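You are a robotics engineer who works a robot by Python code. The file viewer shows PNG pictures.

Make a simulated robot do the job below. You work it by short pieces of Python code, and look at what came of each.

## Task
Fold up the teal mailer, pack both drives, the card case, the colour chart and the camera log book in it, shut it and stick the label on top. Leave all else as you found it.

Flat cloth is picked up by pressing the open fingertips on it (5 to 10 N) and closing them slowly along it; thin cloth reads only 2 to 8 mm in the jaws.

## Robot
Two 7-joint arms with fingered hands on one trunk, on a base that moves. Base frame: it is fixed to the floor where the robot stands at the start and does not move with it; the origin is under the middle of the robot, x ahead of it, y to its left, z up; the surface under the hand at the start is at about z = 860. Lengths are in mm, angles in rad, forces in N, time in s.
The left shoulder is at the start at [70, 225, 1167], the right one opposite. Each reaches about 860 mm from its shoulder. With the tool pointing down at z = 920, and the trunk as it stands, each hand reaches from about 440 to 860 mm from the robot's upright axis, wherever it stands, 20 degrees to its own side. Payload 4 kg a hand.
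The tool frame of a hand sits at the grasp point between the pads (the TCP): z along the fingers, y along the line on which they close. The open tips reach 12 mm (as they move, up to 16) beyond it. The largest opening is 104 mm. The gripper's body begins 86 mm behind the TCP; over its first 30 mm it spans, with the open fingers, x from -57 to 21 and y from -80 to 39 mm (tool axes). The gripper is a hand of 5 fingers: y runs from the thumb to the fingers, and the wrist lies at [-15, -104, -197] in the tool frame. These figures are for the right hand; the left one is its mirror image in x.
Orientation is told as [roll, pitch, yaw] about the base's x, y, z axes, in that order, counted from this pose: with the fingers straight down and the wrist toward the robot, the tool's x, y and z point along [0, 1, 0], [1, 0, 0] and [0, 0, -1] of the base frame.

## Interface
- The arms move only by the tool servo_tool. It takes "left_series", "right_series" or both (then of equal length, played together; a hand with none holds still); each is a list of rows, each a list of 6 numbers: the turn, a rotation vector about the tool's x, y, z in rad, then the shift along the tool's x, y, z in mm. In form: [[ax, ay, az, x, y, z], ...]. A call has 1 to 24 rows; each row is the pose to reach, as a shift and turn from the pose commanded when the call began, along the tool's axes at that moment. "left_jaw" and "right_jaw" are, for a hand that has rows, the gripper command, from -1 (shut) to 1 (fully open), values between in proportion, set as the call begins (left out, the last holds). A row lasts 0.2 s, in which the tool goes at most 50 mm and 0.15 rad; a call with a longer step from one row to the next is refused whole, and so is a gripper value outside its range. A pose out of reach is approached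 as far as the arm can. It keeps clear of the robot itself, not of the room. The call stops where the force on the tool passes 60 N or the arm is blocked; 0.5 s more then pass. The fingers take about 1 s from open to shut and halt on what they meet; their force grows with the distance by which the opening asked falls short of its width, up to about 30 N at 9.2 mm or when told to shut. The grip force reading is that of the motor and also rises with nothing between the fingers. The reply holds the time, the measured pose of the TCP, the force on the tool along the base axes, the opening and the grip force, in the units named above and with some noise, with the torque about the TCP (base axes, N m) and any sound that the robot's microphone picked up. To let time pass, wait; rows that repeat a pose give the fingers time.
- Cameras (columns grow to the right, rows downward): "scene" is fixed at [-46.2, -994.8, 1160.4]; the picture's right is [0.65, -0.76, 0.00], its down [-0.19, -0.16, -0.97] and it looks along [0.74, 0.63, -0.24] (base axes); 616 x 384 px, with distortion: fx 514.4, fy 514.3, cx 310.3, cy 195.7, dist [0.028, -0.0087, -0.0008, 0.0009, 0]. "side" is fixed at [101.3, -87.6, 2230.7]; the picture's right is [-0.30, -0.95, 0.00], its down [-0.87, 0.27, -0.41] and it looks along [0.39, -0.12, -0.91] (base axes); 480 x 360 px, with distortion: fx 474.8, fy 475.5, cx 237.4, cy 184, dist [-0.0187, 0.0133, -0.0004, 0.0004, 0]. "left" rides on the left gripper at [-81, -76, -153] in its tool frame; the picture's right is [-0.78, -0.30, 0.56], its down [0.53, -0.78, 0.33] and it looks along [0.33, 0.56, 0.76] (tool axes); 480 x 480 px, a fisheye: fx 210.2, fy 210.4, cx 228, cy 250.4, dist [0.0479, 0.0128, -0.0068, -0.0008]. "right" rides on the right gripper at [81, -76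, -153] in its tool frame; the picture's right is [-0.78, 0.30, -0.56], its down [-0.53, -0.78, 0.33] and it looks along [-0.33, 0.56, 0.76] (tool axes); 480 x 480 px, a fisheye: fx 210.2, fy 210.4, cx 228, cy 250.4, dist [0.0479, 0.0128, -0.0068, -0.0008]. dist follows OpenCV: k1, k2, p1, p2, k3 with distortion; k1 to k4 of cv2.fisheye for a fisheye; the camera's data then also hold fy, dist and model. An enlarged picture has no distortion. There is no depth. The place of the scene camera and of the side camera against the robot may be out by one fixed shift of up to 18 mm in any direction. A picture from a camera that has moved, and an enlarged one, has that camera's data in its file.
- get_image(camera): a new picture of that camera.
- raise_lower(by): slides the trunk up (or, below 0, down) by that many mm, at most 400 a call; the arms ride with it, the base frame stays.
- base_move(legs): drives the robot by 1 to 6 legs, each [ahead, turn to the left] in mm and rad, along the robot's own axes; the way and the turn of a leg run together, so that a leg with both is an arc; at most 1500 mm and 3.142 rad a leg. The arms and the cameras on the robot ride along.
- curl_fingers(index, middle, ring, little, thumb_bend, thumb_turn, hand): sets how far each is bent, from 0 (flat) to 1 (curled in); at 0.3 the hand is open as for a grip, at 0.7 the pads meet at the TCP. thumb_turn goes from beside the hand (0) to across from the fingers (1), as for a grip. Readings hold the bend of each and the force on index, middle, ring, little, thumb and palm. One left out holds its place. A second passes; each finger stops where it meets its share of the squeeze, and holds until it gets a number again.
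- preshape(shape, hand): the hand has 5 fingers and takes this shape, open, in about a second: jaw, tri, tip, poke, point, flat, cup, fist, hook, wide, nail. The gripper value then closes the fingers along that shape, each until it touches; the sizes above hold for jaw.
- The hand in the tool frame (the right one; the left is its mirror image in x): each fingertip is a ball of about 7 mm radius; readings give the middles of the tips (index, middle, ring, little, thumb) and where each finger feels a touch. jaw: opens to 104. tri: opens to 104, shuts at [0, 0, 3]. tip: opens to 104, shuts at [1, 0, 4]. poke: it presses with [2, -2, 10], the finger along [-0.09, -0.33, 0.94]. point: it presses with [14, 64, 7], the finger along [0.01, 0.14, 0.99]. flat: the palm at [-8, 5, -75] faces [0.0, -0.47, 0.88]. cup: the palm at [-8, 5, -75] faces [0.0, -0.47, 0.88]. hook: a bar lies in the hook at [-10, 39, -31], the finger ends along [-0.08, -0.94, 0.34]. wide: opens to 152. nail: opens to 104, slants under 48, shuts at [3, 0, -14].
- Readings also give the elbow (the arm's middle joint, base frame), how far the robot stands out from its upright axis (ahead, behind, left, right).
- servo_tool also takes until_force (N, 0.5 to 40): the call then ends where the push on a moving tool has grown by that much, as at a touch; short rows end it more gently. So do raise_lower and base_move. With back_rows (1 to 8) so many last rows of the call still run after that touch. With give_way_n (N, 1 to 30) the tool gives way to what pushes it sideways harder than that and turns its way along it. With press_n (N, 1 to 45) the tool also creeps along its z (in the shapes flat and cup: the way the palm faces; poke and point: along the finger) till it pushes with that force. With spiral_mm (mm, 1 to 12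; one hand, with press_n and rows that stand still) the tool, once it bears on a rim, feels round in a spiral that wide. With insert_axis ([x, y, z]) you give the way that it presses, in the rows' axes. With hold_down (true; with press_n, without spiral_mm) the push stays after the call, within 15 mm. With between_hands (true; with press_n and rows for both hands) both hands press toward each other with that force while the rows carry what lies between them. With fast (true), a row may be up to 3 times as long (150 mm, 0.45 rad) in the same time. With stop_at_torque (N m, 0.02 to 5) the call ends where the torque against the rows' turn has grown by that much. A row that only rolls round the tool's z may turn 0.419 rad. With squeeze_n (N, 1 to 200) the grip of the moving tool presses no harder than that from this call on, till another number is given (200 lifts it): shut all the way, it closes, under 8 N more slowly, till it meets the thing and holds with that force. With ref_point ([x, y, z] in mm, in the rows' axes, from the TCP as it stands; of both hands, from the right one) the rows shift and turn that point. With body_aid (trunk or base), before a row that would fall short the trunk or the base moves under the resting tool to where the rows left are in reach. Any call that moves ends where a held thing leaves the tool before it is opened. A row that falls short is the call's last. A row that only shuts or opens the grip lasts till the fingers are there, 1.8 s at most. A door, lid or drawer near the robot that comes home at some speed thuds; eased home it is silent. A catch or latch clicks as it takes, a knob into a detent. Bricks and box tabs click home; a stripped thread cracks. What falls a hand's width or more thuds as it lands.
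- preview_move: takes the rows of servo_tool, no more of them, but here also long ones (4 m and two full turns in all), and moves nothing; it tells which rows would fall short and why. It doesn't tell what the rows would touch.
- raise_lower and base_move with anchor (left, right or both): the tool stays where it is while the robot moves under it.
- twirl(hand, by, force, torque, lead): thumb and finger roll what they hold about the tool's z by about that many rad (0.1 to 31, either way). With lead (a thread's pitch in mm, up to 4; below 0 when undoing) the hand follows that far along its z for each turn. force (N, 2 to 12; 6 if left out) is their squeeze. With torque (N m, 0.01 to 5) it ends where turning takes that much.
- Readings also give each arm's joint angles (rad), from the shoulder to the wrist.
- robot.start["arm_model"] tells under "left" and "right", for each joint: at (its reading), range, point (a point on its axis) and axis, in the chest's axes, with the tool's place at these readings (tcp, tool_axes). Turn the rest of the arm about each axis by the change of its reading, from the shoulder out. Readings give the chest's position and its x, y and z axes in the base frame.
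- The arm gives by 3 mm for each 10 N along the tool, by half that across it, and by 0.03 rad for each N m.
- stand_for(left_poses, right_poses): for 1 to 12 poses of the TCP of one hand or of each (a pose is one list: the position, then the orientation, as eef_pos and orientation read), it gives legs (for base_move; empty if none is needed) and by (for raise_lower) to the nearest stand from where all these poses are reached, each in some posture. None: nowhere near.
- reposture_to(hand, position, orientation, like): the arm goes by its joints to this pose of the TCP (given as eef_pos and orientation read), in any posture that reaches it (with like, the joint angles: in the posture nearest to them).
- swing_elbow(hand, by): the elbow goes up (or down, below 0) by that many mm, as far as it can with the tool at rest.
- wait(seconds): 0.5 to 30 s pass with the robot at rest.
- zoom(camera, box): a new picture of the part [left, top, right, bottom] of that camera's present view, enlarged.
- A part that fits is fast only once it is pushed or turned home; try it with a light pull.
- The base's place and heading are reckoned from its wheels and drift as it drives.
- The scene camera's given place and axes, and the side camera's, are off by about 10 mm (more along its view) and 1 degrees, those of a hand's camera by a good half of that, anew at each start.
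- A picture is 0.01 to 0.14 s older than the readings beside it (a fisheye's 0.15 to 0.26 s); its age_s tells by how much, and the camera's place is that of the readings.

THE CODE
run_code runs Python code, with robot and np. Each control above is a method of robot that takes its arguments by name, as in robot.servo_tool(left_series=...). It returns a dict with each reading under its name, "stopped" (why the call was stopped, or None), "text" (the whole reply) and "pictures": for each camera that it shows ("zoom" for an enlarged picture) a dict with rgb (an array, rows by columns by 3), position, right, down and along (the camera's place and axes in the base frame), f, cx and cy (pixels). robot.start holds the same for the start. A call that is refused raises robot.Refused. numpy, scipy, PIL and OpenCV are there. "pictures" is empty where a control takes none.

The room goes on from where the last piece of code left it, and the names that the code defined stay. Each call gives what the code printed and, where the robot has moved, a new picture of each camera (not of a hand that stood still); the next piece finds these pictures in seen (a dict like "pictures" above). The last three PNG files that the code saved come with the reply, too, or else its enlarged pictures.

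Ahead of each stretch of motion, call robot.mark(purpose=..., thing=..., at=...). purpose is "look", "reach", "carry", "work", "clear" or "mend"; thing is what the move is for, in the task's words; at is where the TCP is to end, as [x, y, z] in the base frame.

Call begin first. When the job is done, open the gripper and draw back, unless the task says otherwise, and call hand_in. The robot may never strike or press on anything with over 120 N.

Request:
begin()

```text
The code runs in /workdir/runs/start0.
time_s: 0.0
left_eef_pos: [610.2, -15.2, 1012.8]
left_orientation: [0.0, 0.001, 0.002]
left_wrist_force: [0.2, 0.1, 0.1]
left_wrist_torque: [0.02, -0.01, 0.01]
left_finger_gap: 103.7
left_finger_force: 0.0
left_shape: jaw
left_bend: [0.3, 0.3, 0.3, 0.3, 0.3, 0.97]
left_finger forces: [0.1, 0.1, 0.0, 0.0, 0.0, 0.0]
left_fingertips: [[-5.1, 57.6, 3.5], [10.9, 58.7, 3.6], [27.7, 60.6, -0.3], [43.7, 56.3, -19.1], [-0.4, -58.6, 1.7]]
left_joint angles: [1.138, 0.045, -0.829, 1.515, 0.396, -1.815, 0.855]
left_elbow: [376.9, 223.4, 1041.8]
right_eef_pos: [418.4, -470.4, 1002.4]
right_orientation: [-0.001, -0.001, -0.001]
right_wrist_force: [-0.3, 0.1, -0.4]
right_wrist_torque: [-0.02, 0.03, -0.02]
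right_finger_gap: 103.6
right_finger_force: 0.1
right_shape: jaw
right_bend: [0.3, 0.3, 0.3, 0.3, 0.3, 0.97]
right_finger forces: [0.0, 0.0, 0.0, 0.0, 0.0, 0.0]
right_fingertips: [[5.3, 57.8, 2.9], [-10.8, 58.7, 4.1], [-27.7, 59.2, 0.8], [-43.0, 57.6, -18.6], [-0.4, -59.0, 1.8]]
right_joint angles: [-0.131, 2.56, -0.654, 2.08, 0.716, 0.176, 1.593]
right_elbow: [119.1, -416.0, 1430.6]
trunk travel left (down, up): [-662.0, 278.0]
robot x, y, heading: [1.7, 0.6, -0.001]
stands out: [687.0, 270.0, 308.0, 533.0]
chest position: [0.3, 0.4, 1166.3]
chest axes: [[1.0, 0.0, -0.0002], [0.0, 1.0, 0.0002], [0.0002, -0.0002, 1.0]]
at 0 s; pictures: scene, right, left, side
```

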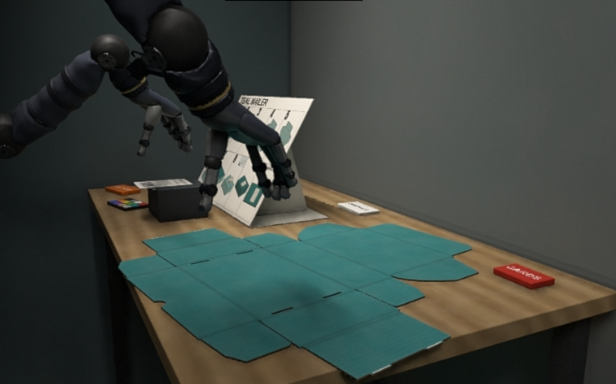

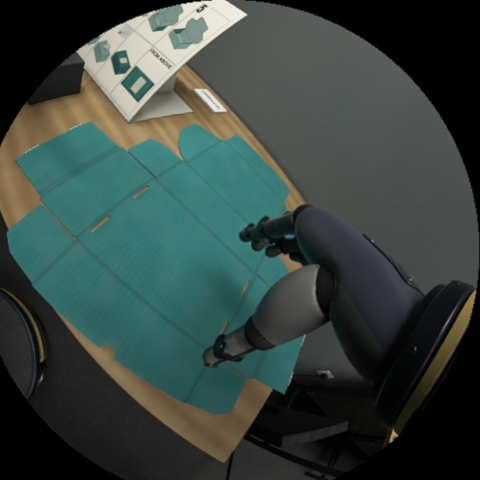

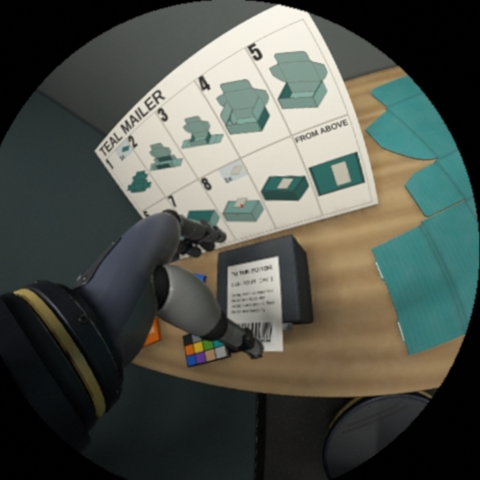

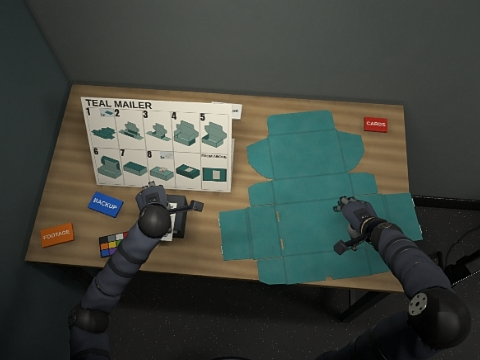

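```python
from PIL import Image
import cv2, os, json
print(robot.start.keys())
print(robot.start['text'][:200])
def sv(p,name,scale=1):
    im=Image.fromarray(p['rgb'] if isinstance(p,dict) else p)
    if scale!=1: im=im.resize((int(im.width*scale),int(im.height*scale)),Image.LANCZOS)
    im.save(name)
z1=robot.zoom(camera='side',box=[75,90,245,200])['pictures']['zoom']
print(z1['rgb'].shape, {k:v for k,v in z1.items() if k!='rgb'})
sv(z1,'a.png',2)
z2=robot.zoom(camera='side',box=[210,100,430,290])['pictures']['zoom']
sv(z2,'b.png',2)
z3=robot.zoom(camera='side',box=[25,170,215,280])['pictures']['zoom']
sv(z3,'c.png',2)
print(json.dumps(robot.start['arm_model'],default=str))
```

```text
dict_keys(['stopped', 'text', 'time_s', 'left_eef_pos', 'left_orientation', 'left_wrist_force', 'left_wrist_torque', 'left_finger_gap', 'left_finger_force', 'left_shape', 'left_bend', 'left_finger forces', 'left_fingertips', 'left_joint angles', 'left_elbow', 'right_eef_pos', 'right_orientation', 'right_wrist_force', 'right_wrist_torque', 'right_finger_gap', 'right_finger_force', 'right_shape', 'right_bend', 'right_finger forces', 'right_fingertips', 'right_joint angles', 'right_elbow', 'trunk travel left (down, up)', 'robot x, y, heading', 'stands out', 'chest position', 'chest axes', 'pictures', 'arm_model'])
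time_s: 0.0
left_eef_pos: [610.2, -15.2, 1012.8]
left_orientation: [0.0, 0.001, 0.002]
left_wrist_force: [0.2, 0.1, 0.1]
left_wrist_torque: [0.02, -0.01, 0.01]
left_finger_gap: 103.7
left_finger_force
(358, 480, 3) {'position': array([ 101.3,  -87.6, 2230.7]), 'right': array([-0.3004, -0.9538,  0.    ]), 'down': array([-0.8684,  0.2735, -0.4136]), 'along': array([ 0.3944, -0.1242, -0.9105]), 'f': 1337.0, 'cx': 458.5, 'cy': 289.0, 'age_s': 0.099}
{"left": {"at": [1.13743, 0.04451, -0.82833, 1.51495, 0.39584, -1.81462, 0.85539], "range": [[-1.15192, 2.96706], [-0.40143, 2.56563], [-2.56563, 2.56563], [0.03491, 2.51327], [-2.86234, 2.86234], [-2.00713, 2.00713], [-3.00197, 3.00197]], "point": [[69.8, 155.2, 0.1], [69.8, 225.2, 0.0], [159.6, 229.6, -41.5], [375.3, 225.1, -126.3], [429.1, 154.2, -78.3], [505.8, -0.2, 43.1], [538.9, -0.1, -0.9]], "axis": [[0.0, -1.0, 0.0002], [0.4198, 0.0002, 0.9076], [-0.9067, -0.0445, 0.4194], [-0.2819, -0.6756, -0.6812], [-0.3638, 0.7323, -0.5757], [-0.6024, -0.6563, -0.4542], [-0.6016, -0.0006, 0.7988]], "slides": [false, false, false, false, false, false, false], "tcp": [610.2, -15.0, -154.2], "tool_axes": [[-0.0008, 1.0, 0.0001], [1.0, 0.0008, -0.0003], [-0.0003, 0.0001, -1.0]]}, "right": {"at": [-0.1302, 2.55987, -0.65467, 2.08113, 0.71576, 0.17645, 1.59331], "range": [[-1.15192, 2.96706], [-0.40143, 2.56563], [-2.56563, 2.56563], [0.03491, 2.51327], [-2.86234, 2.86234], [-2.00713, 2.00713], [-3.00197, 3.00197]], "point": [[69.8, -154.8, 0.1], [69.8, -224.8, 0.1], [80.5, -279.2, 82.1], [120.4, -416.2, 264.9], [188.7, -448.2, 197.3], [314.2, -485.3, 32.1], [347.3, -485.3, -11.9]], "axis": [[0.0, -1.0, 0.0002], [-0.9916, 0.0, 0.1297], [0.1084, -0.5493, 0.8286], [0.6603, 0.6629, 0.353], [0.5955, -0.1757, -0.7839], [0.7985, 0.0226, 0.6015],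 [0.6017, -0.0001, -0.7987]], "slides": [false, false, false, false, false, false, false], "tcp": [418.6, -470.3, -165.2], "tool_axes": [[0.0001, 1.0, -0.0001], [1.0, -0.0001, -0.0001], [-0.0001, -0.0001, -1.0]]}}
at 0 s; pictures: a.png, b.png, c.png
```

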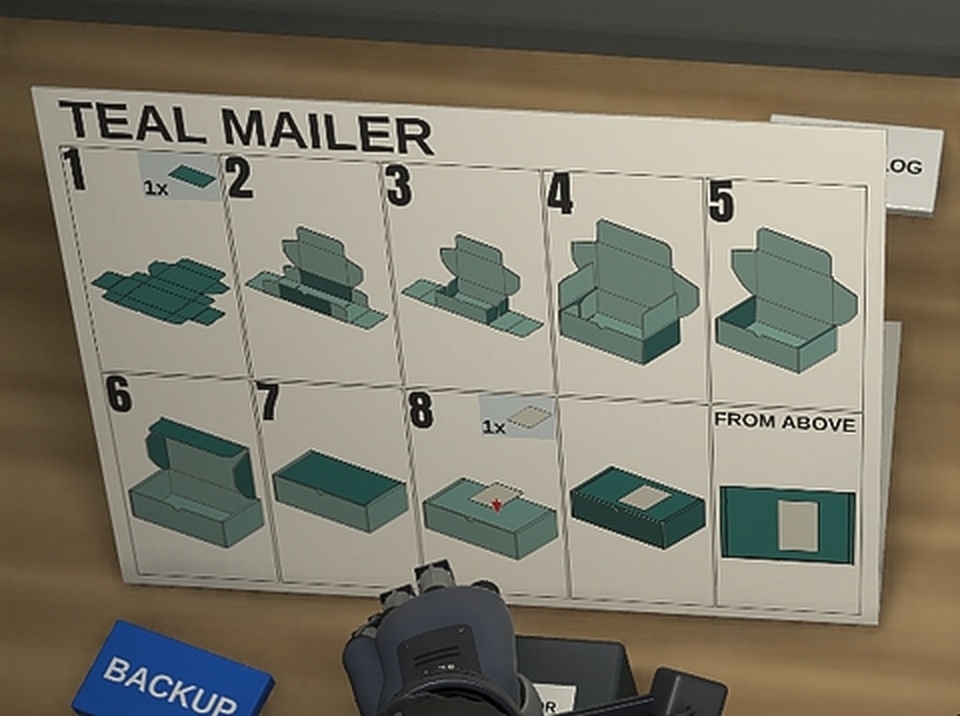

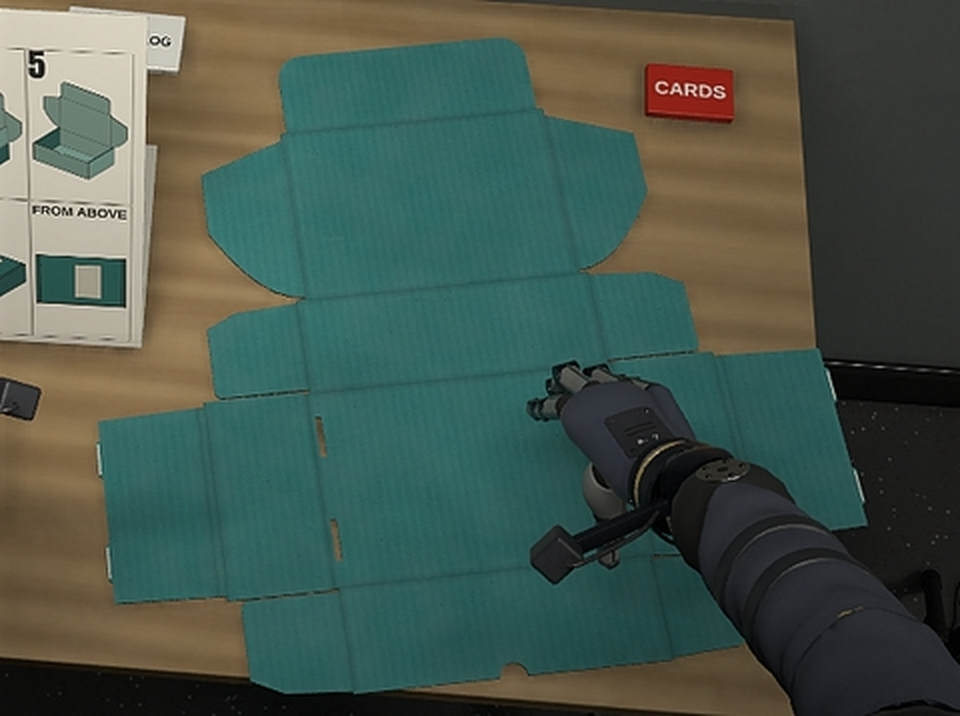

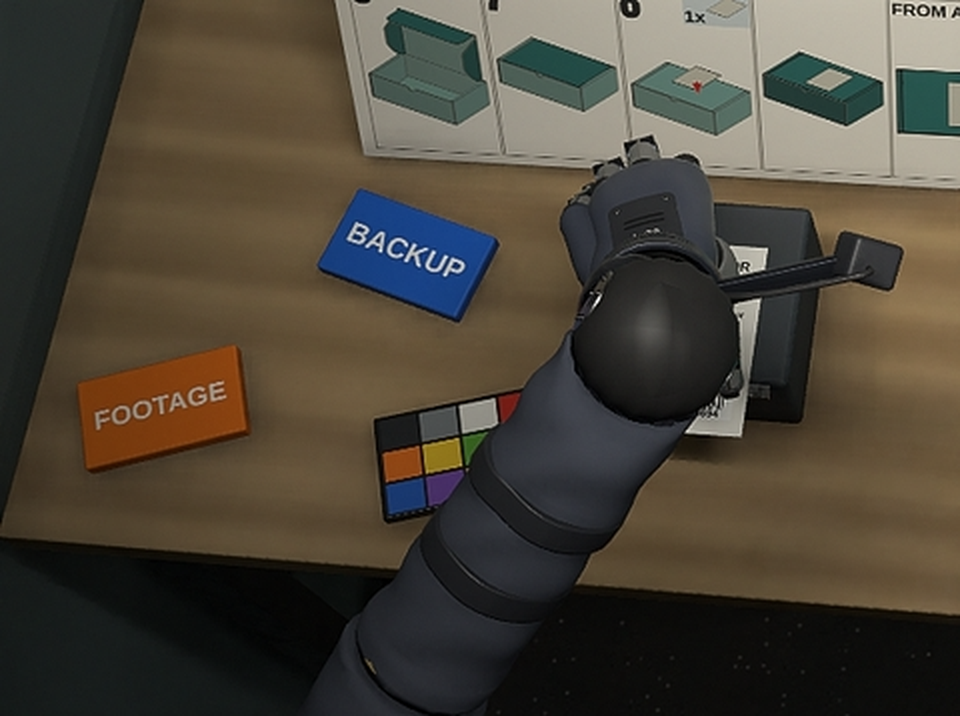

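```python
S0=robot.start['pictures']
for k,p in S0.items(): print(k,{a:b for a,b in p.items() if a!='rgb'})
def zz(cam,box): return robot.zoom(camera=cam,box=box)['pictures']['zoom']
sv(zz('side',[85,105,165,155]),'a.png',2)
sv(zz('side',[160,105,240,160]),'b.png',2)
sv(zz('side',[90,145,175,190]),'c.png',2)
```

```text
scene {'position': array([ -46.2, -994.8, 1160.4]), 'right': array([ 0.6455, -0.7637,  0.    ]), 'down': array([-0.1858, -0.1571, -0.9699]), 'along': array([ 0.7408,  0.6261, -0.2433]), 'f': 514.4, 'cx': 310.3, 'cy': 195.7, 'fy': 514.3, 'dist': array([ 0.028 , -0.0087, -0.0008,  0.0009,  0.    ]), 'model': 'radial', 'age_s': 0.049}
right {'position': array([ 342.8, -388.8, 1155.4]), 'right': array([ 0.2964, -0.7761,  0.5566]), 'down': array([-0.7771, -0.5347, -0.3318]), 'along': array([ 0.5552, -0.3342, -0.7617]), 'f': 210.2, 'cx': 228.0, 'cy': 250.4, 'fy': 210.4, 'dist': array([ 0.0479,  0.0128, -0.0068, -0.0008]), 'model': 'fisheye', 'age_s': 0.182}
left {'position': array([ 533.4,  -95.9, 1164.7]), 'right': array([-0.2943, -0.7767, -0.5568]), 'down': array([-0.7779,  0.5332, -0.3326]), 'along': array([ 0.5552,  0.3352, -0.7611]), 'f': 210.2, 'cx': 228.0, 'cy': 250.4, 'fy': 210.4, 'dist': array([ 0.0479,  0.0128, -0.0068, -0.0008]), 'model': 'fisheye', 'age_s': 0.201}
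side {'position': array([ 101.3,  -87.6, 2230.7]), 'right': array([-0.3004, -0.9538,  0.    ]), 'down': array([-0.8684,  0.2735, -0.4136]), 'along': array([ 0.3944, -0.1242, -0.9105]), 'f': 474.8, 'cx': 237.4, 'cy': 184.0, 'fy': 475.5, 'dist': array([-0.0187,  0.0133, -0.0004,  0.0004,  0.    ]), 'model': 'radial', 'age_s': 0.099}
at 0 s; pictures: a.png, b.png, c.png
```

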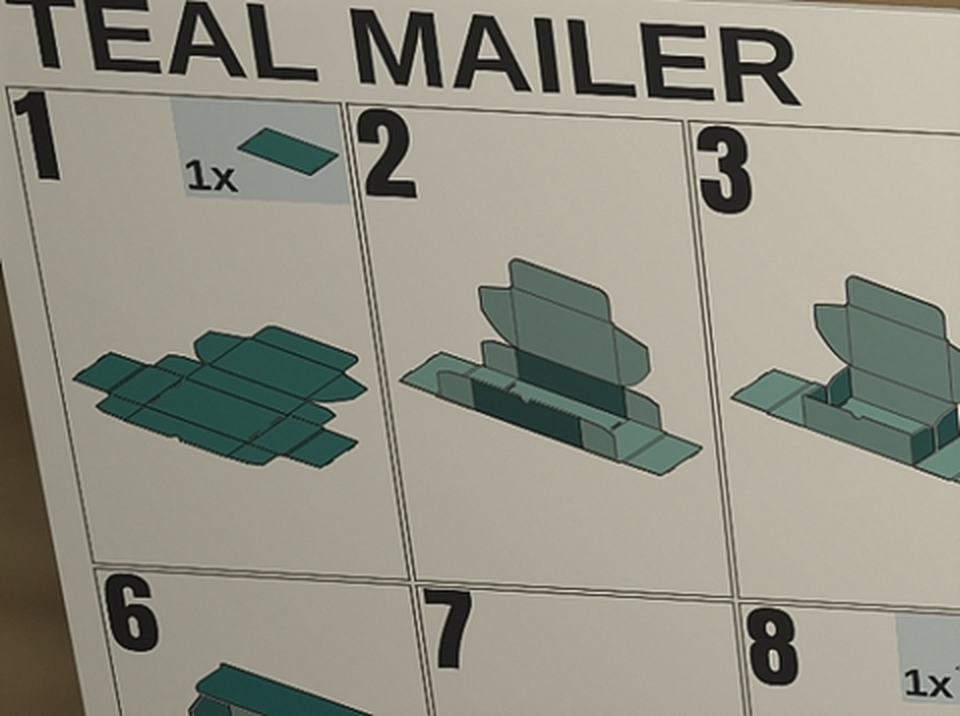

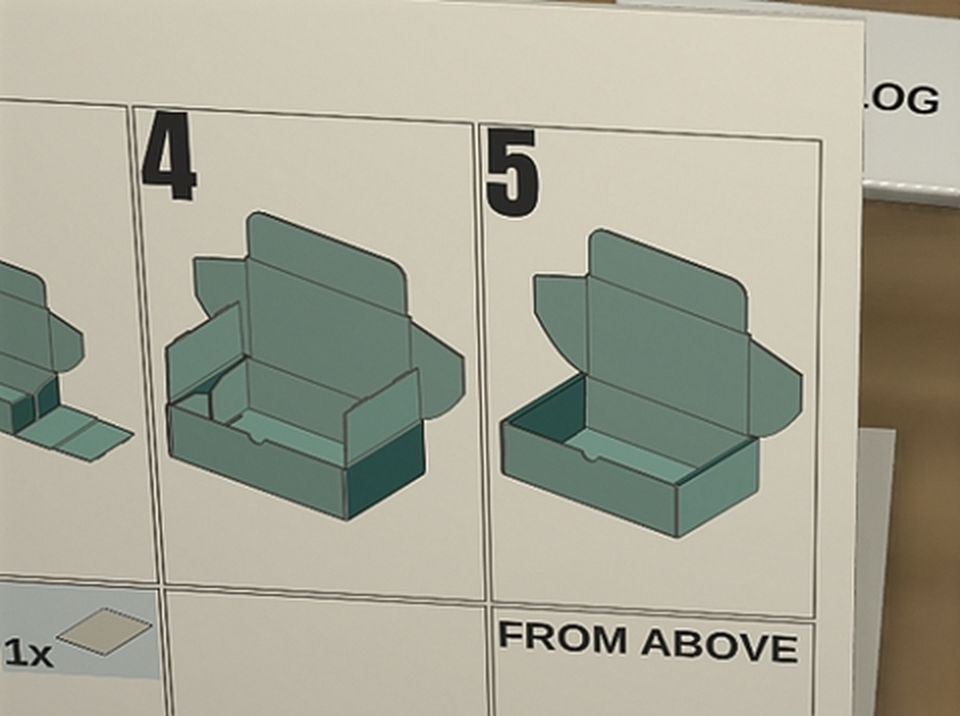

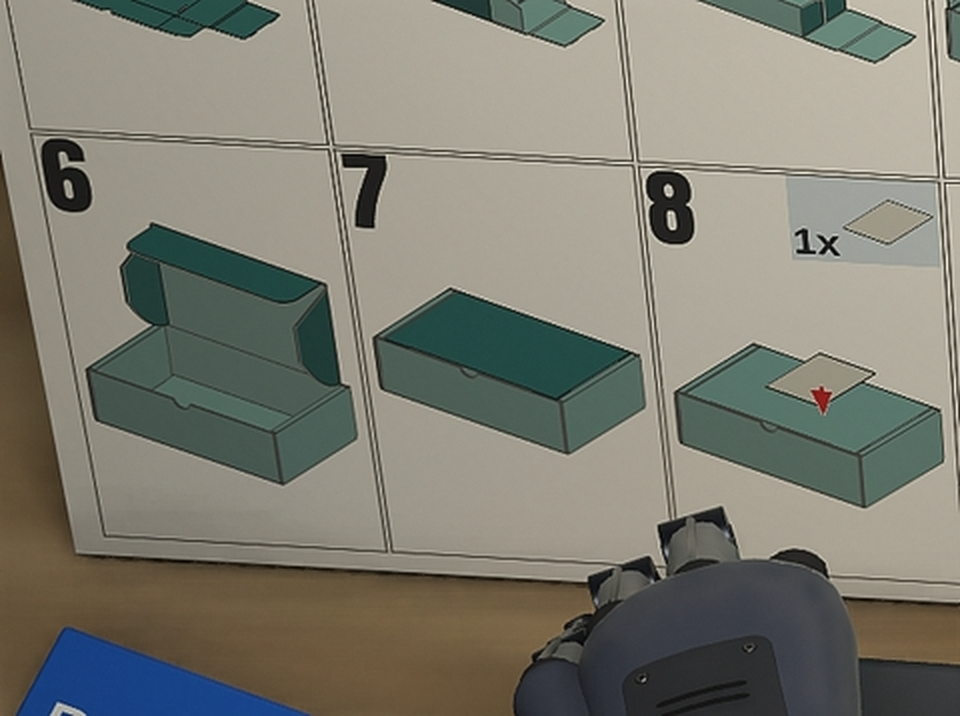

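```python
sv(zz('left',[90,90,230,230]),'a.png',2)
sv(zz('left',[200,30,360,190]),'b.png',2)
sv(zz('left',[180,220,330,380]),'c.png',2)
```

```text
at 0 s; pictures: a.png, b.png, c.png
```

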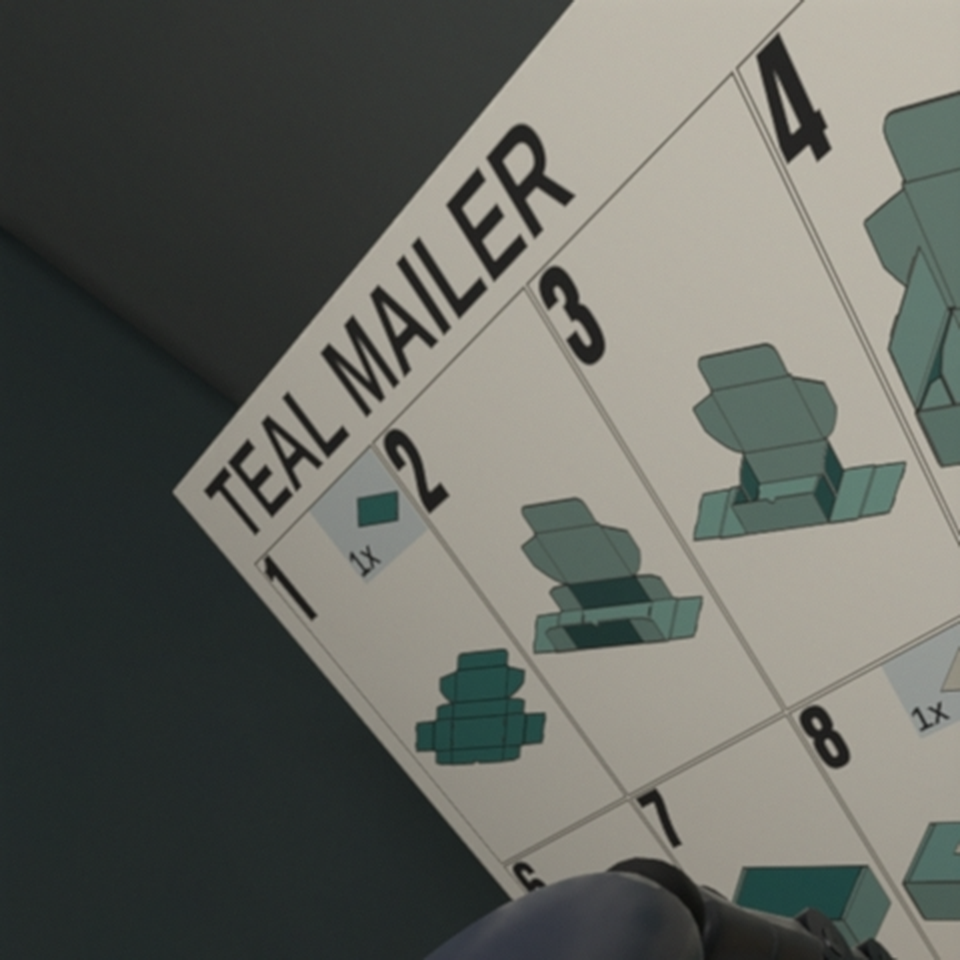

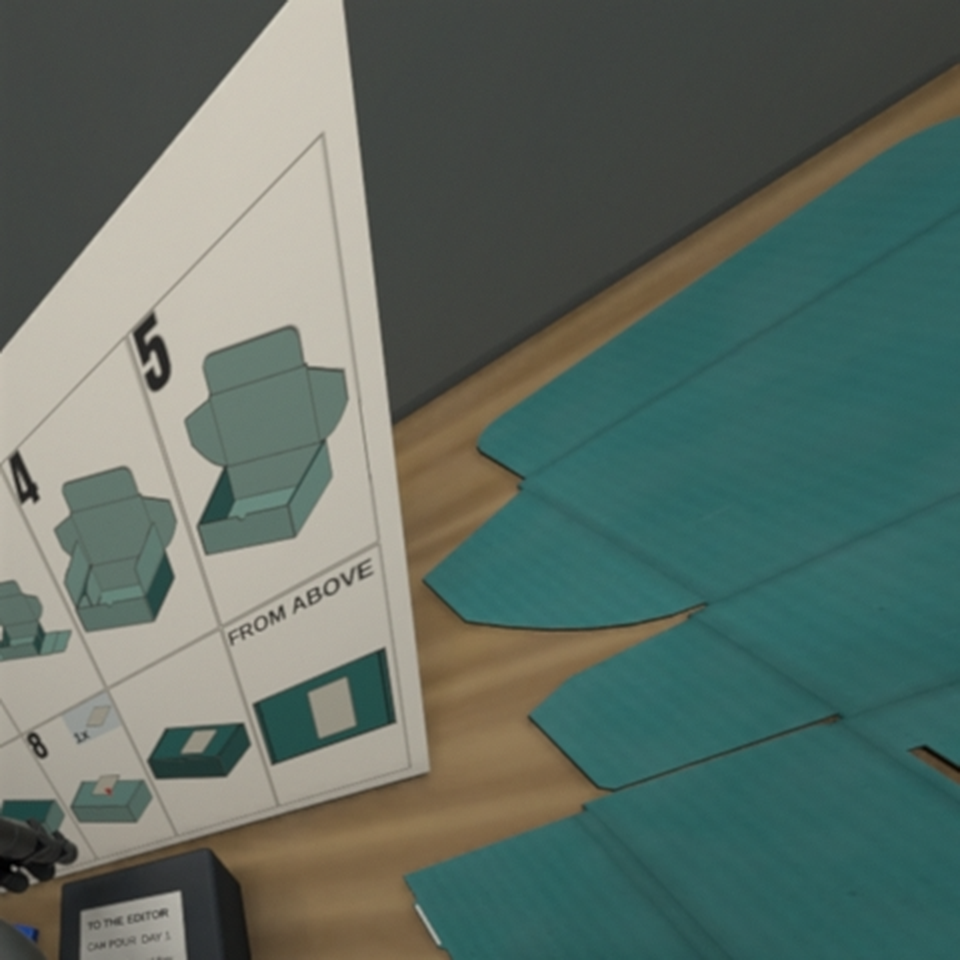

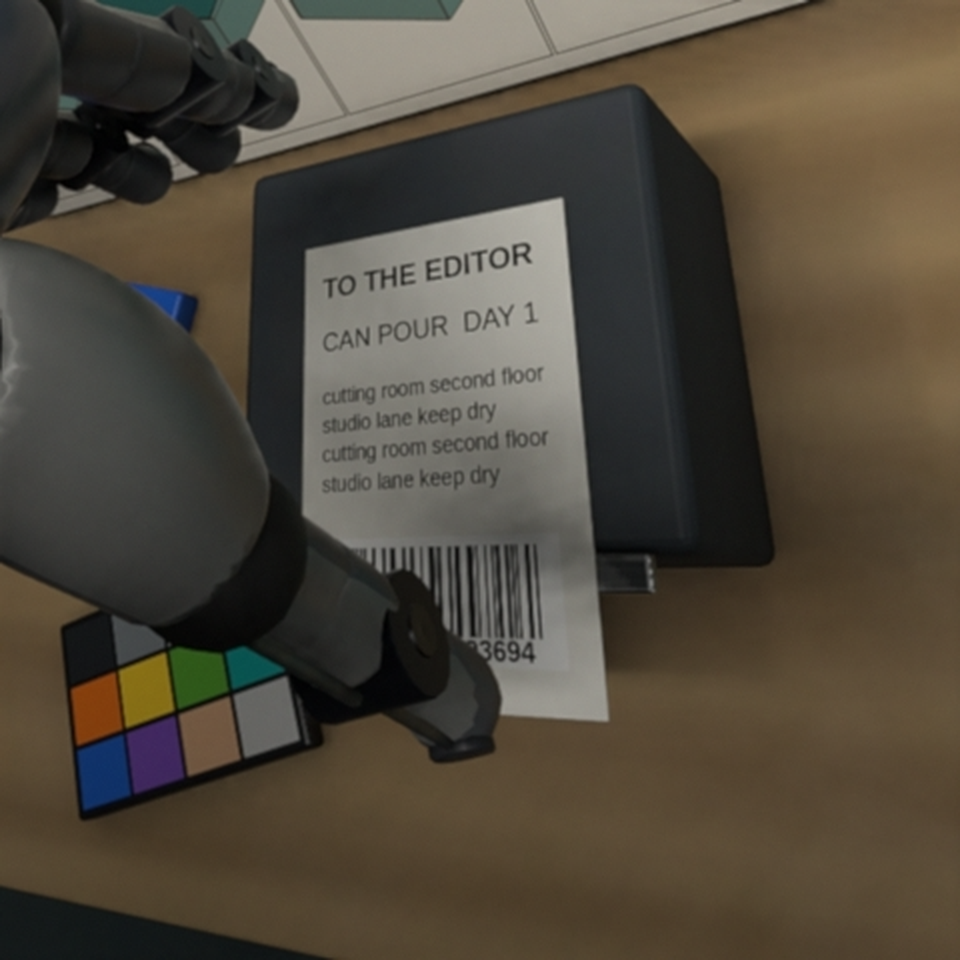

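```python
lib = r'''
import numpy as np, cv2
from PIL import Image, ImageDraw
from scipy.spatial.transform import Rotation as Rot
def camR(p): return np.array([p['right'],p['down'],p['along']],float)
def proj(p,P):
    P=np.asarray(P,float); sh=P.shape[:-1]; P=P.reshape(-1,3)
    c=(P-np.asarray(p['position']))@camR(p).T
    fx=p['f']; fy=p.get('fy',fx); m=p.get('model')
    if m=='fisheye':
        r=np.hypot(c[:,0],c[:,1]); th=np.arctan2(r,c[:,2]); k=p['dist']
        td=th*(1+k[0]*th**2+k[1]*th**4+k[2]*th**6+k[3]*th**8)
        s=td/np.maximum(r,1e-9); x=c[:,0]*s; y=c[:,1]*s
        bad=th>1.45
    else:
        bad=c[:,2]<1
        z=np.where(bad,1,c[:,2])
        x=c[:,0]/z; y=c[:,1]/z
        if m=='radial':
            k1,k2,p1,p2,k3=p['dist']; r2=x*x+y*y; g=1+k1*r2+k2*r2**2+k3*r2**3
            bad=bad|(r2>1.2)
            x,y=x*g+2*p1*x*y+p2*(r2+2*x*x), y*g+p1*(r2+2*y*y)+2*p2*x*y
    uv=np.stack([x*fx+p['cx'],y*fy+p['cy']],1); uv[bad]=-1e4
    return uv.reshape(*sh,2)
def ray(p,uv):
    uv=np.asarray(uv,float).reshape(-1,2)
    fx=p['f']; fy=p.get('fy',fx); m=p.get('model')
    x=(uv[:,0]-p['cx'])/fx; y=(uv[:,1]-p['cy'])/fy
    if m=='fisheye':
        td=np.hypot(x,y); k=p['dist']; th=td.copy()
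        for i in range(30): th=td/(1+k[0]*th**2+k[1]*th**4+k[2]*th**6+k[3]*th**8)
        s=np.sin(th)/np.maximum(td,1e-9); c=np.stack([x*s,y*s,np.cos(th)],1)
    else:
        if m=='radial':
            K=np.array([[fx,0,p['cx']],[0,fy,p['cy']],[0,0,1]])
            u=cv2.undistortPoints(uv.reshape(-1,1,2),K,np.array(p['dist'])).reshape(-1,2); x,y=u[:,0],u[:,1]
        c=np.stack([x,y,np.ones_like(x)],1); c/=np.linalg.norm(c,axis=1)[:,None]
    return c@np.linalg.inv(camR(p)).T
def onz(p,uv,z):
    d=ray(p,uv); o=np.asarray(p['position']); t=(z-o[2])/d[:,2]
    return np.squeeze(o+d*t[:,None])
def tri(obs):
    A=np.zeros((3,3)); b=np.zeros(3); L=[]
    for p,uv in obs:
        d=ray(p,uv)[0]; d/=np.linalg.norm(d); M=np.eye(3)-np.outer(d,d); A+=M; b+=M@np.asarray(p['position']); L.append((M,np.asarray(p['position'])))
    X=np.linalg.solve(A,b)
    return X,[round(float(np.linalg.norm(M@(X-o))),1) for M,o in L]
def sv(p,name,scale=1):
    im=Image.fromarray(p['rgb'] if isinstance(p,dict) else p)
    if scale!=1: im=im.resize((int(im.width*scale),int(im.height*scale)),Image.LANCZOS)
    im.save(name)
def ortho(p,z,xr,yr,res=1.0,grid=50):
    xs=np.arange(xr[1],xr[0],-res); ys=np.arange(yr[1],yr[0],-res)
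    X,Y=np.meshgrid(xs,ys,indexing='ij'); P=np.stack([X,Y,np.full_like(X,z)],-1)
    uv=proj(p,P).astype(np.float32)
    im=cv2.remap(p['rgb'],uv[...,0],uv[...,1],cv2.INTER_CUBIC)
    if grid:
        ov=im.copy()
        for x in np.arange(np.ceil(xr[0]/grid)*grid,xr[1],grid):
            r=int(round((xr[1]-x)/res)); cv2.line(ov,(0,r),(im.shape[1],r),(255,255,0),1)
        for y in np.arange(np.ceil(yr[0]/grid)*grid,yr[1],grid):
            c=int(round((yr[1]-y)/res)); cv2.line(ov,(c,0),(c,im.shape[0]),(255,255,0),1)
        im=cv2.addWeighted(im,0.75,ov,0.25,0)
        for x in np.arange(np.ceil(xr[0]/grid)*grid,xr[1],grid):
            r=int(round((xr[1]-x)/res)); cv2.putText(im,str(int(x)),(2,r-2),0,0.4,(255,255,0),1)
        for y in np.arange(np.ceil(yr[0]/grid)*grid,yr[1],grid):
            c=int(round((yr[1]-y)/res)); cv2.putText(im,str(int(y)),(c+2,12),0,0.4,(255,255,0),1)
    return im
R0=np.array([[0,1,0],[1,0,0],[0,0,-1.]]).T
def rpy2R(o): return Rot.from_euler('xyz',o).as_matrix()@R0
def R2rpy(R): return Rot.from_matrix(R@R0.T).as_euler('xyz')
'''
open('lib.py','w').write(lib); exec(lib)
np.set_printoptions(precision=1,suppress=True,linewidth=160)
sv(ortho(S0['side'],860.,(150.,1100.),(-850.,550.),1.2,100),'a.png')
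sv(ortho(S0['right'],860.,(200.,950.),(-850.,50.),1.0),'b.png')
sv(ortho(S0['scene'],860.,(200.,950.),(-850.,50.),1.0),'c.png')
```

```text
at 0 s; pictures: a.png, b.png, c.png
```

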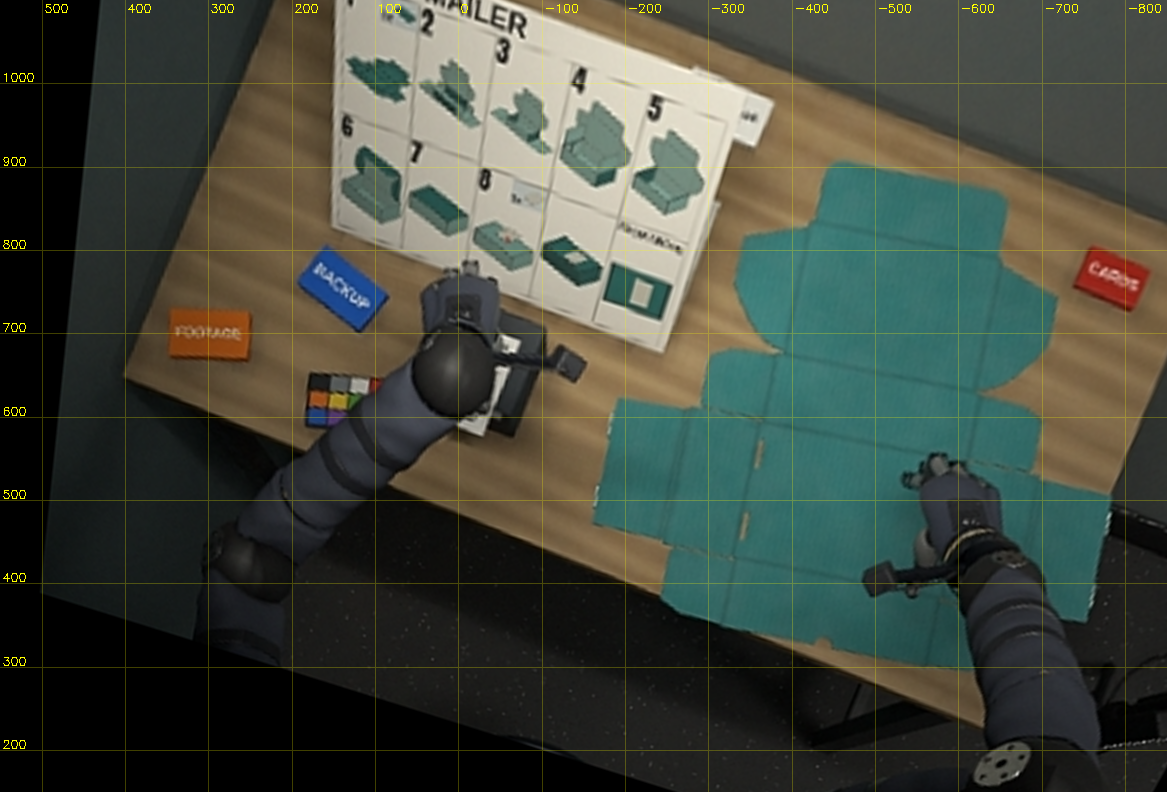

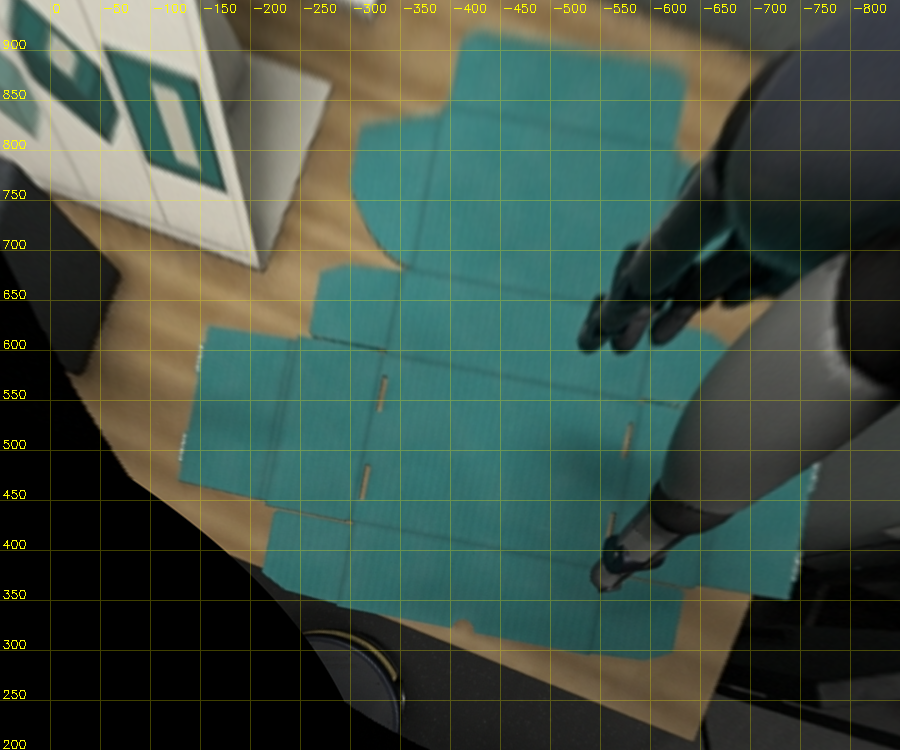

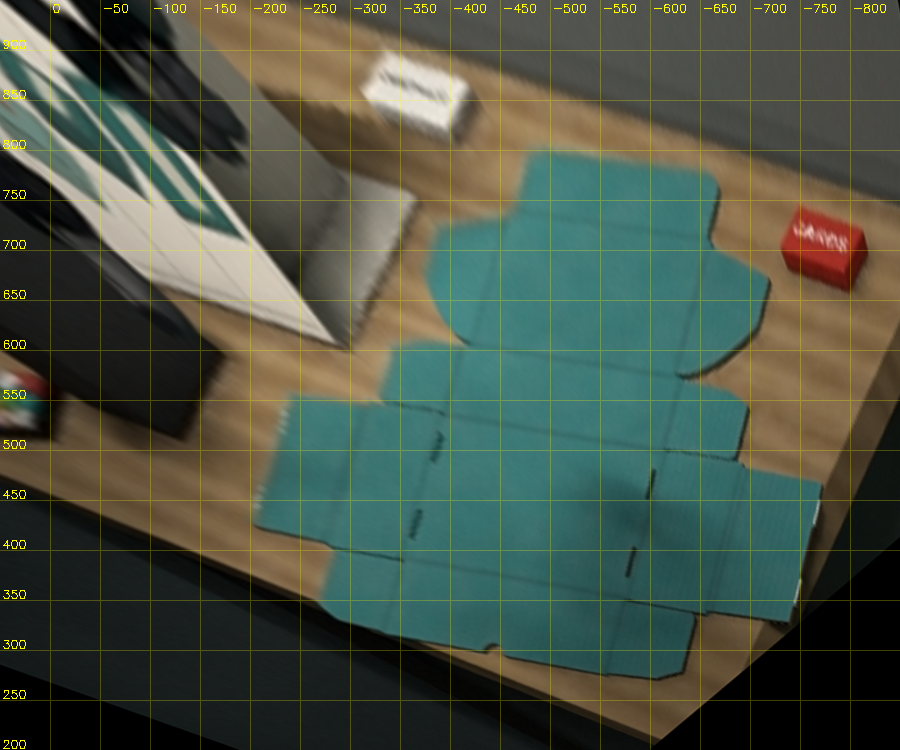

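```python
def zz(cam,box):
    p=robot.zoom(camera=cam,box=[float(b) for b in box])['pictures']['zoom']; return p
def gi(cam): return robot.get_image(camera=cam)['pictures'][cam]
def tiles(cam,base,P,size):
    uv=proj(base,P).reshape(-1,2); H,W=base['rgb'].shape[:2]
    ok=(uv[:,0]>=0)&(uv[:,0]<W)&(uv[:,1]>=0)&(uv[:,1]<H); uv=uv[ok]
    step=size*0.75; cells=set(map(tuple,np.floor(uv/step).astype(int)))
    out=[]
    for i,j in sorted(cells):
        cx,cy=(i+.5)*step,(j+.5)*step
        l=min(max(cx-size/2,0),W-size); t=min(max(cy-size/2,0),H-size)
        try: out.append(zz(cam,[l,t,l+size,t+size]))
        except Exception as e: print('zoom fail',l,t,e)
    return out
def render(ps,P):
    acc=np.zeros(P.shape[:-1]+(3,),np.uint8); best=np.zeros(P.shape[:-1])
    for p in ps:
        uv=proj(p,P).astype(np.float32); H,W=p['rgb'].shape[:2]
        w=np.minimum(np.minimum(uv[...,0],W-1-uv[...,0]),np.minimum(uv[...,1],H-1-uv[...,1]))
        m=w>best
        if m.any():
            im=cv2.remap(p['rgb'],uv[...,0],uv[...,1],cv2.INTER_LINEAR); acc[m]=im[m]; best[m]=w[m]
    return acc
def gridP(z,xr,yr,res):
    xs=np.arange(xr[1],xr[0],-res); ys=np.arange(yr[1],yr[0],-res)
    X,Y=np.meshgrid(xs,ys,indexing='ij'); return np.stack([X,Y,np.full_like(X,z,dtype=float)],-1)
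import time
t=time.time()
Pc=gridP(860.,(200.,1000.),(-860.,420.),15.)
T0={}
for cam,size in (('side',90),('right',100),('left',100),('scene',110)):
    T0[cam]=tiles(cam,S0[cam],Pc,size); print(cam,len(T0[cam]),time.time()-t)
print({k:v for k,v in T0['right'][0].items() if k!='rgb'})
P=gridP(860.,(250.,950.),(-820.,-100.),0.7)
sv(render(T0['side'],P),'a.png'); sv(render(T0['right'],P),'b.png'); sv(render(T0['left'],P),'c.png')
```

```text
side 33 14.67473030090332
right 31 34.57093691825867
left 36 57.610989809036255
scene 24 70.9847993850708
{'position': array([ 342.8, -388.8, 1155.4]), 'right': array([ 0.3, -0.8,  0.6]), 'down': array([-0.8, -0.5, -0.3]), 'along': array([ 0.6, -0.3, -0.8]), 'f': 361.8, 'cx': 775.6, 'cy': 775.6, 'age_s': 0.182}
at 0 s; pictures: a.png, b.png, c.png
```

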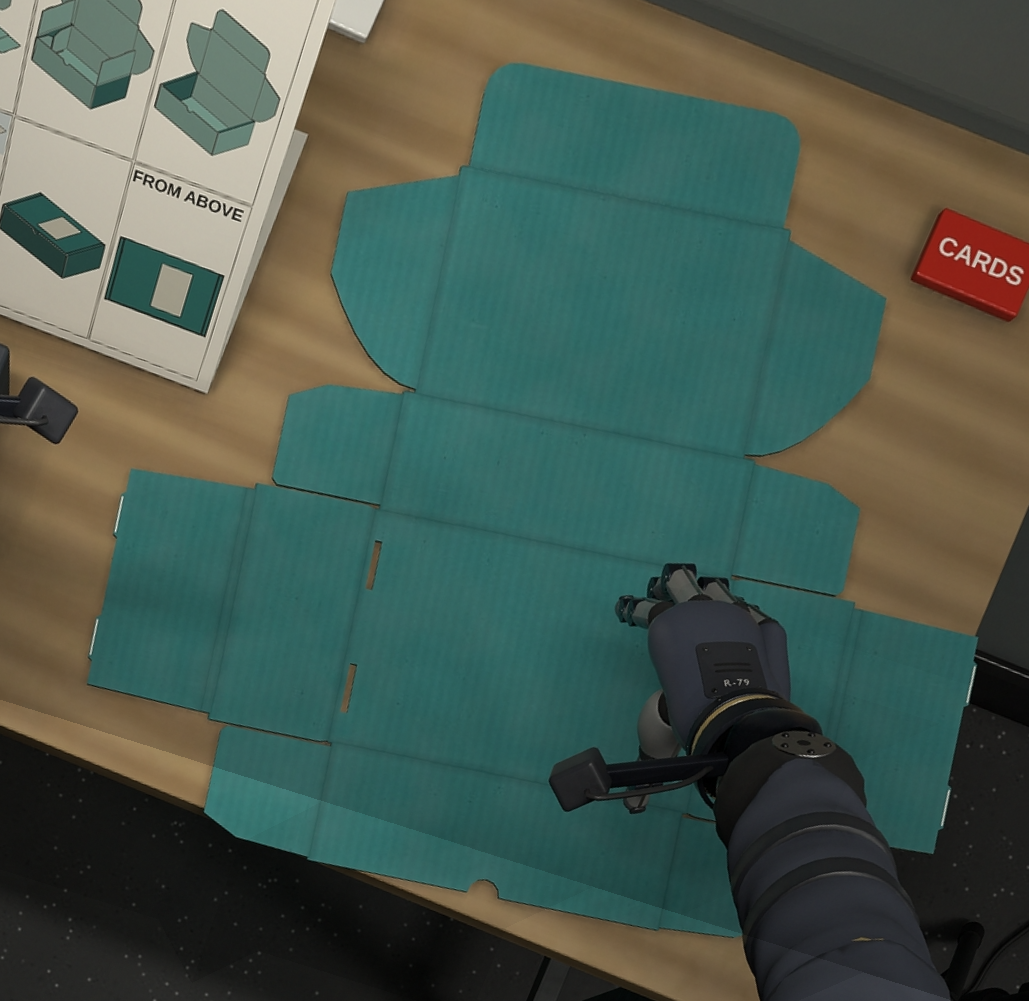

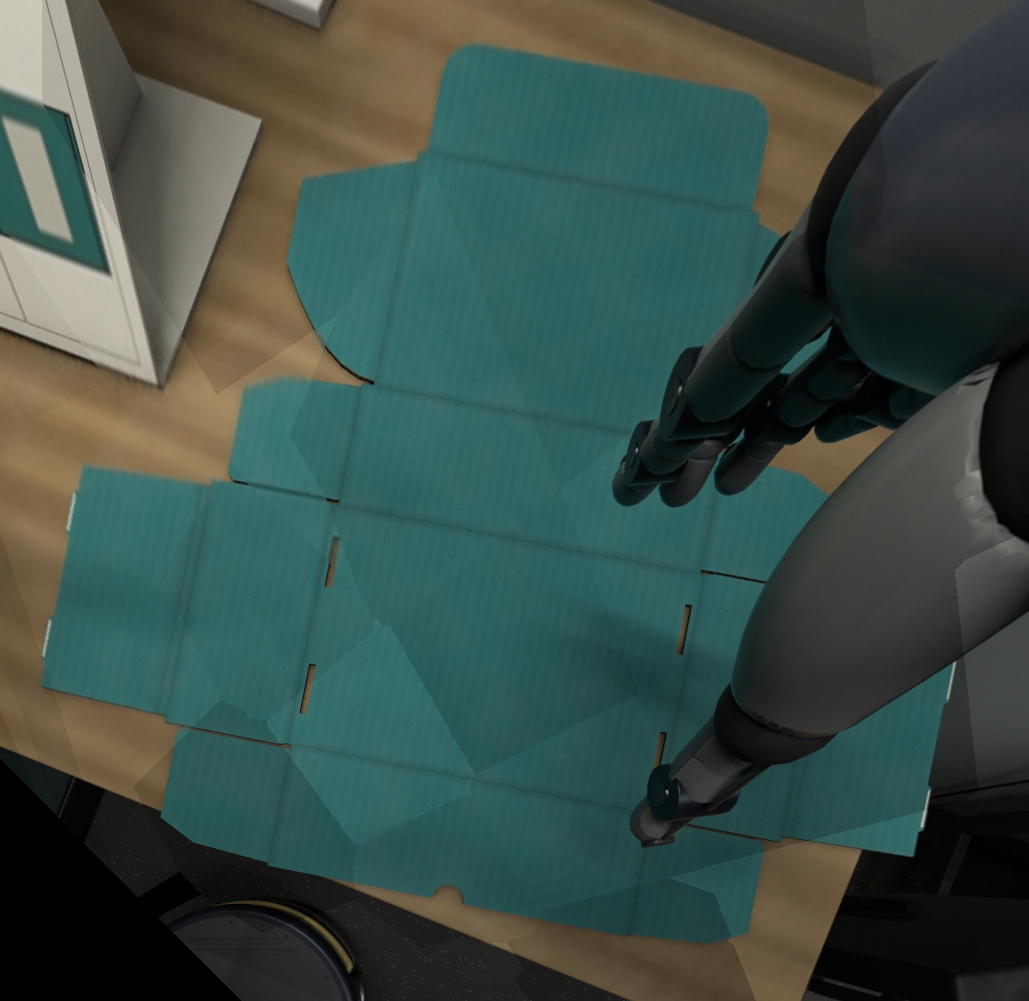

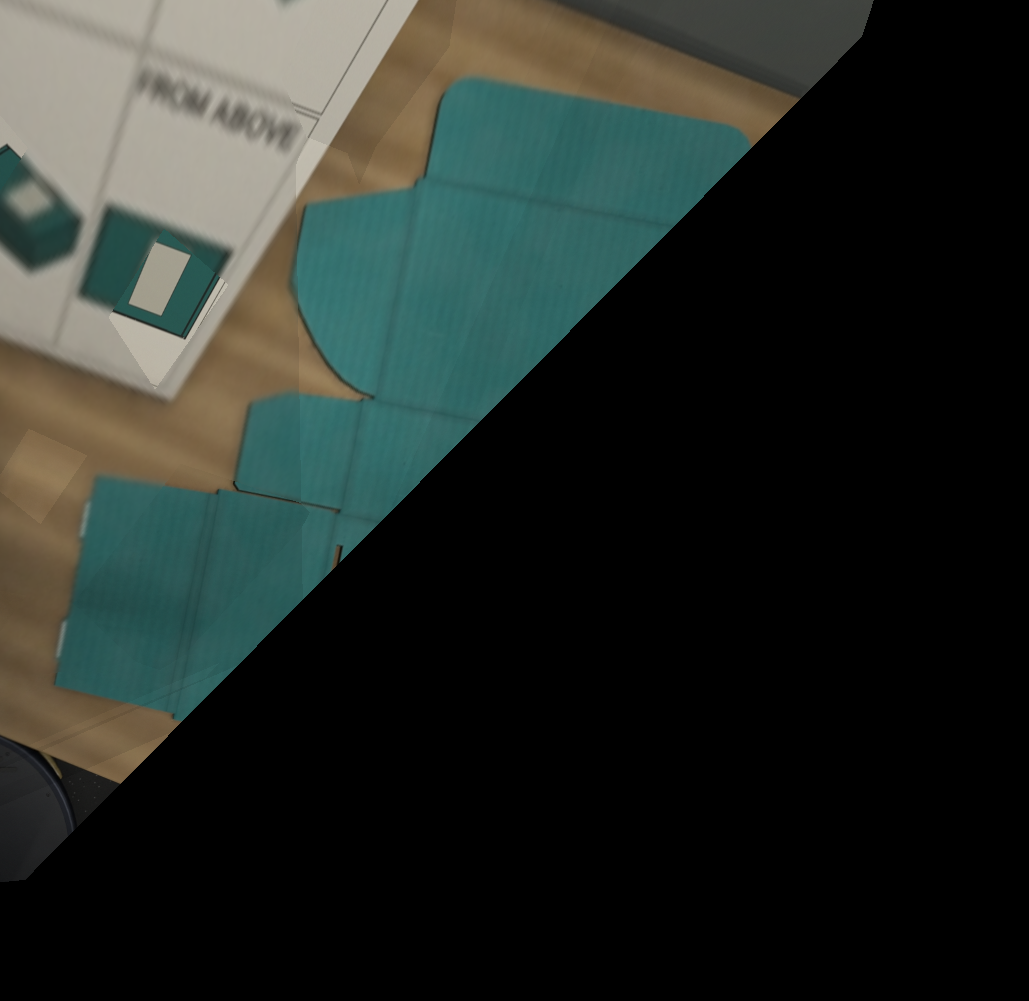

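```python
sv(render(T0['scene'],P),'a.png')
st=robot.start
def pose(r,h): return np.array(r[h+'_eef_pos'],float), rpy2R(r[h+'_orientation'])
def tipsW(r,h):
    p,R=pose(r,h); return p+np.array(r[h+'_fingertips'])@R.T
def overlay(p,pts,scale=2,rad=None,col=(255,0,0)):
    im=cv2.resize(p['rgb'],None,fx=scale,fy=scale,interpolation=cv2.INTER_CUBIC)
    for X in np.reshape(pts,(-1,3)):
        uv=(proj(p,X)+.5)*scale-.5
        if uv[0]<-1000: continue
        cv2.circle(im,(int(round(uv[0])),int(round(uv[1]))),2,col,-1)
        if rad:
            d=(X-p['position'])@p['along']; cv2.circle(im,(int(round(uv[0])),int(round(uv[1]))),int(rad*p['f']/d*scale),col,1)
    return im
zr=zz('right',[180,205,350,375]); zl=zz('left',[130,200,300,370])
sv(np.hstack([overlay(zr,tipsW(st,'right'),1.5,7),overlay(zl,tipsW(st,'left'),1.5,7)]),'b.png')
z1=zz('scene',[120,90,210,170]); z2=zz('scene',[185,130,315,225])
a=overlay(z1,tipsW(st,'left'),1.2,7); b=overlay(z2,tipsW(st,'right'),1.2,7)
h=max(a.shape[0],b.shape[0]); pad=lambda x,h:np.pad(x,((0,h-x.shape[0]),(0,0),(0,0)))
sv(np.hstack([pad(a,h),pad(b,h)]),'c.png')
```

```text
at 0 s; pictures: a.png, b.png, c.png
```

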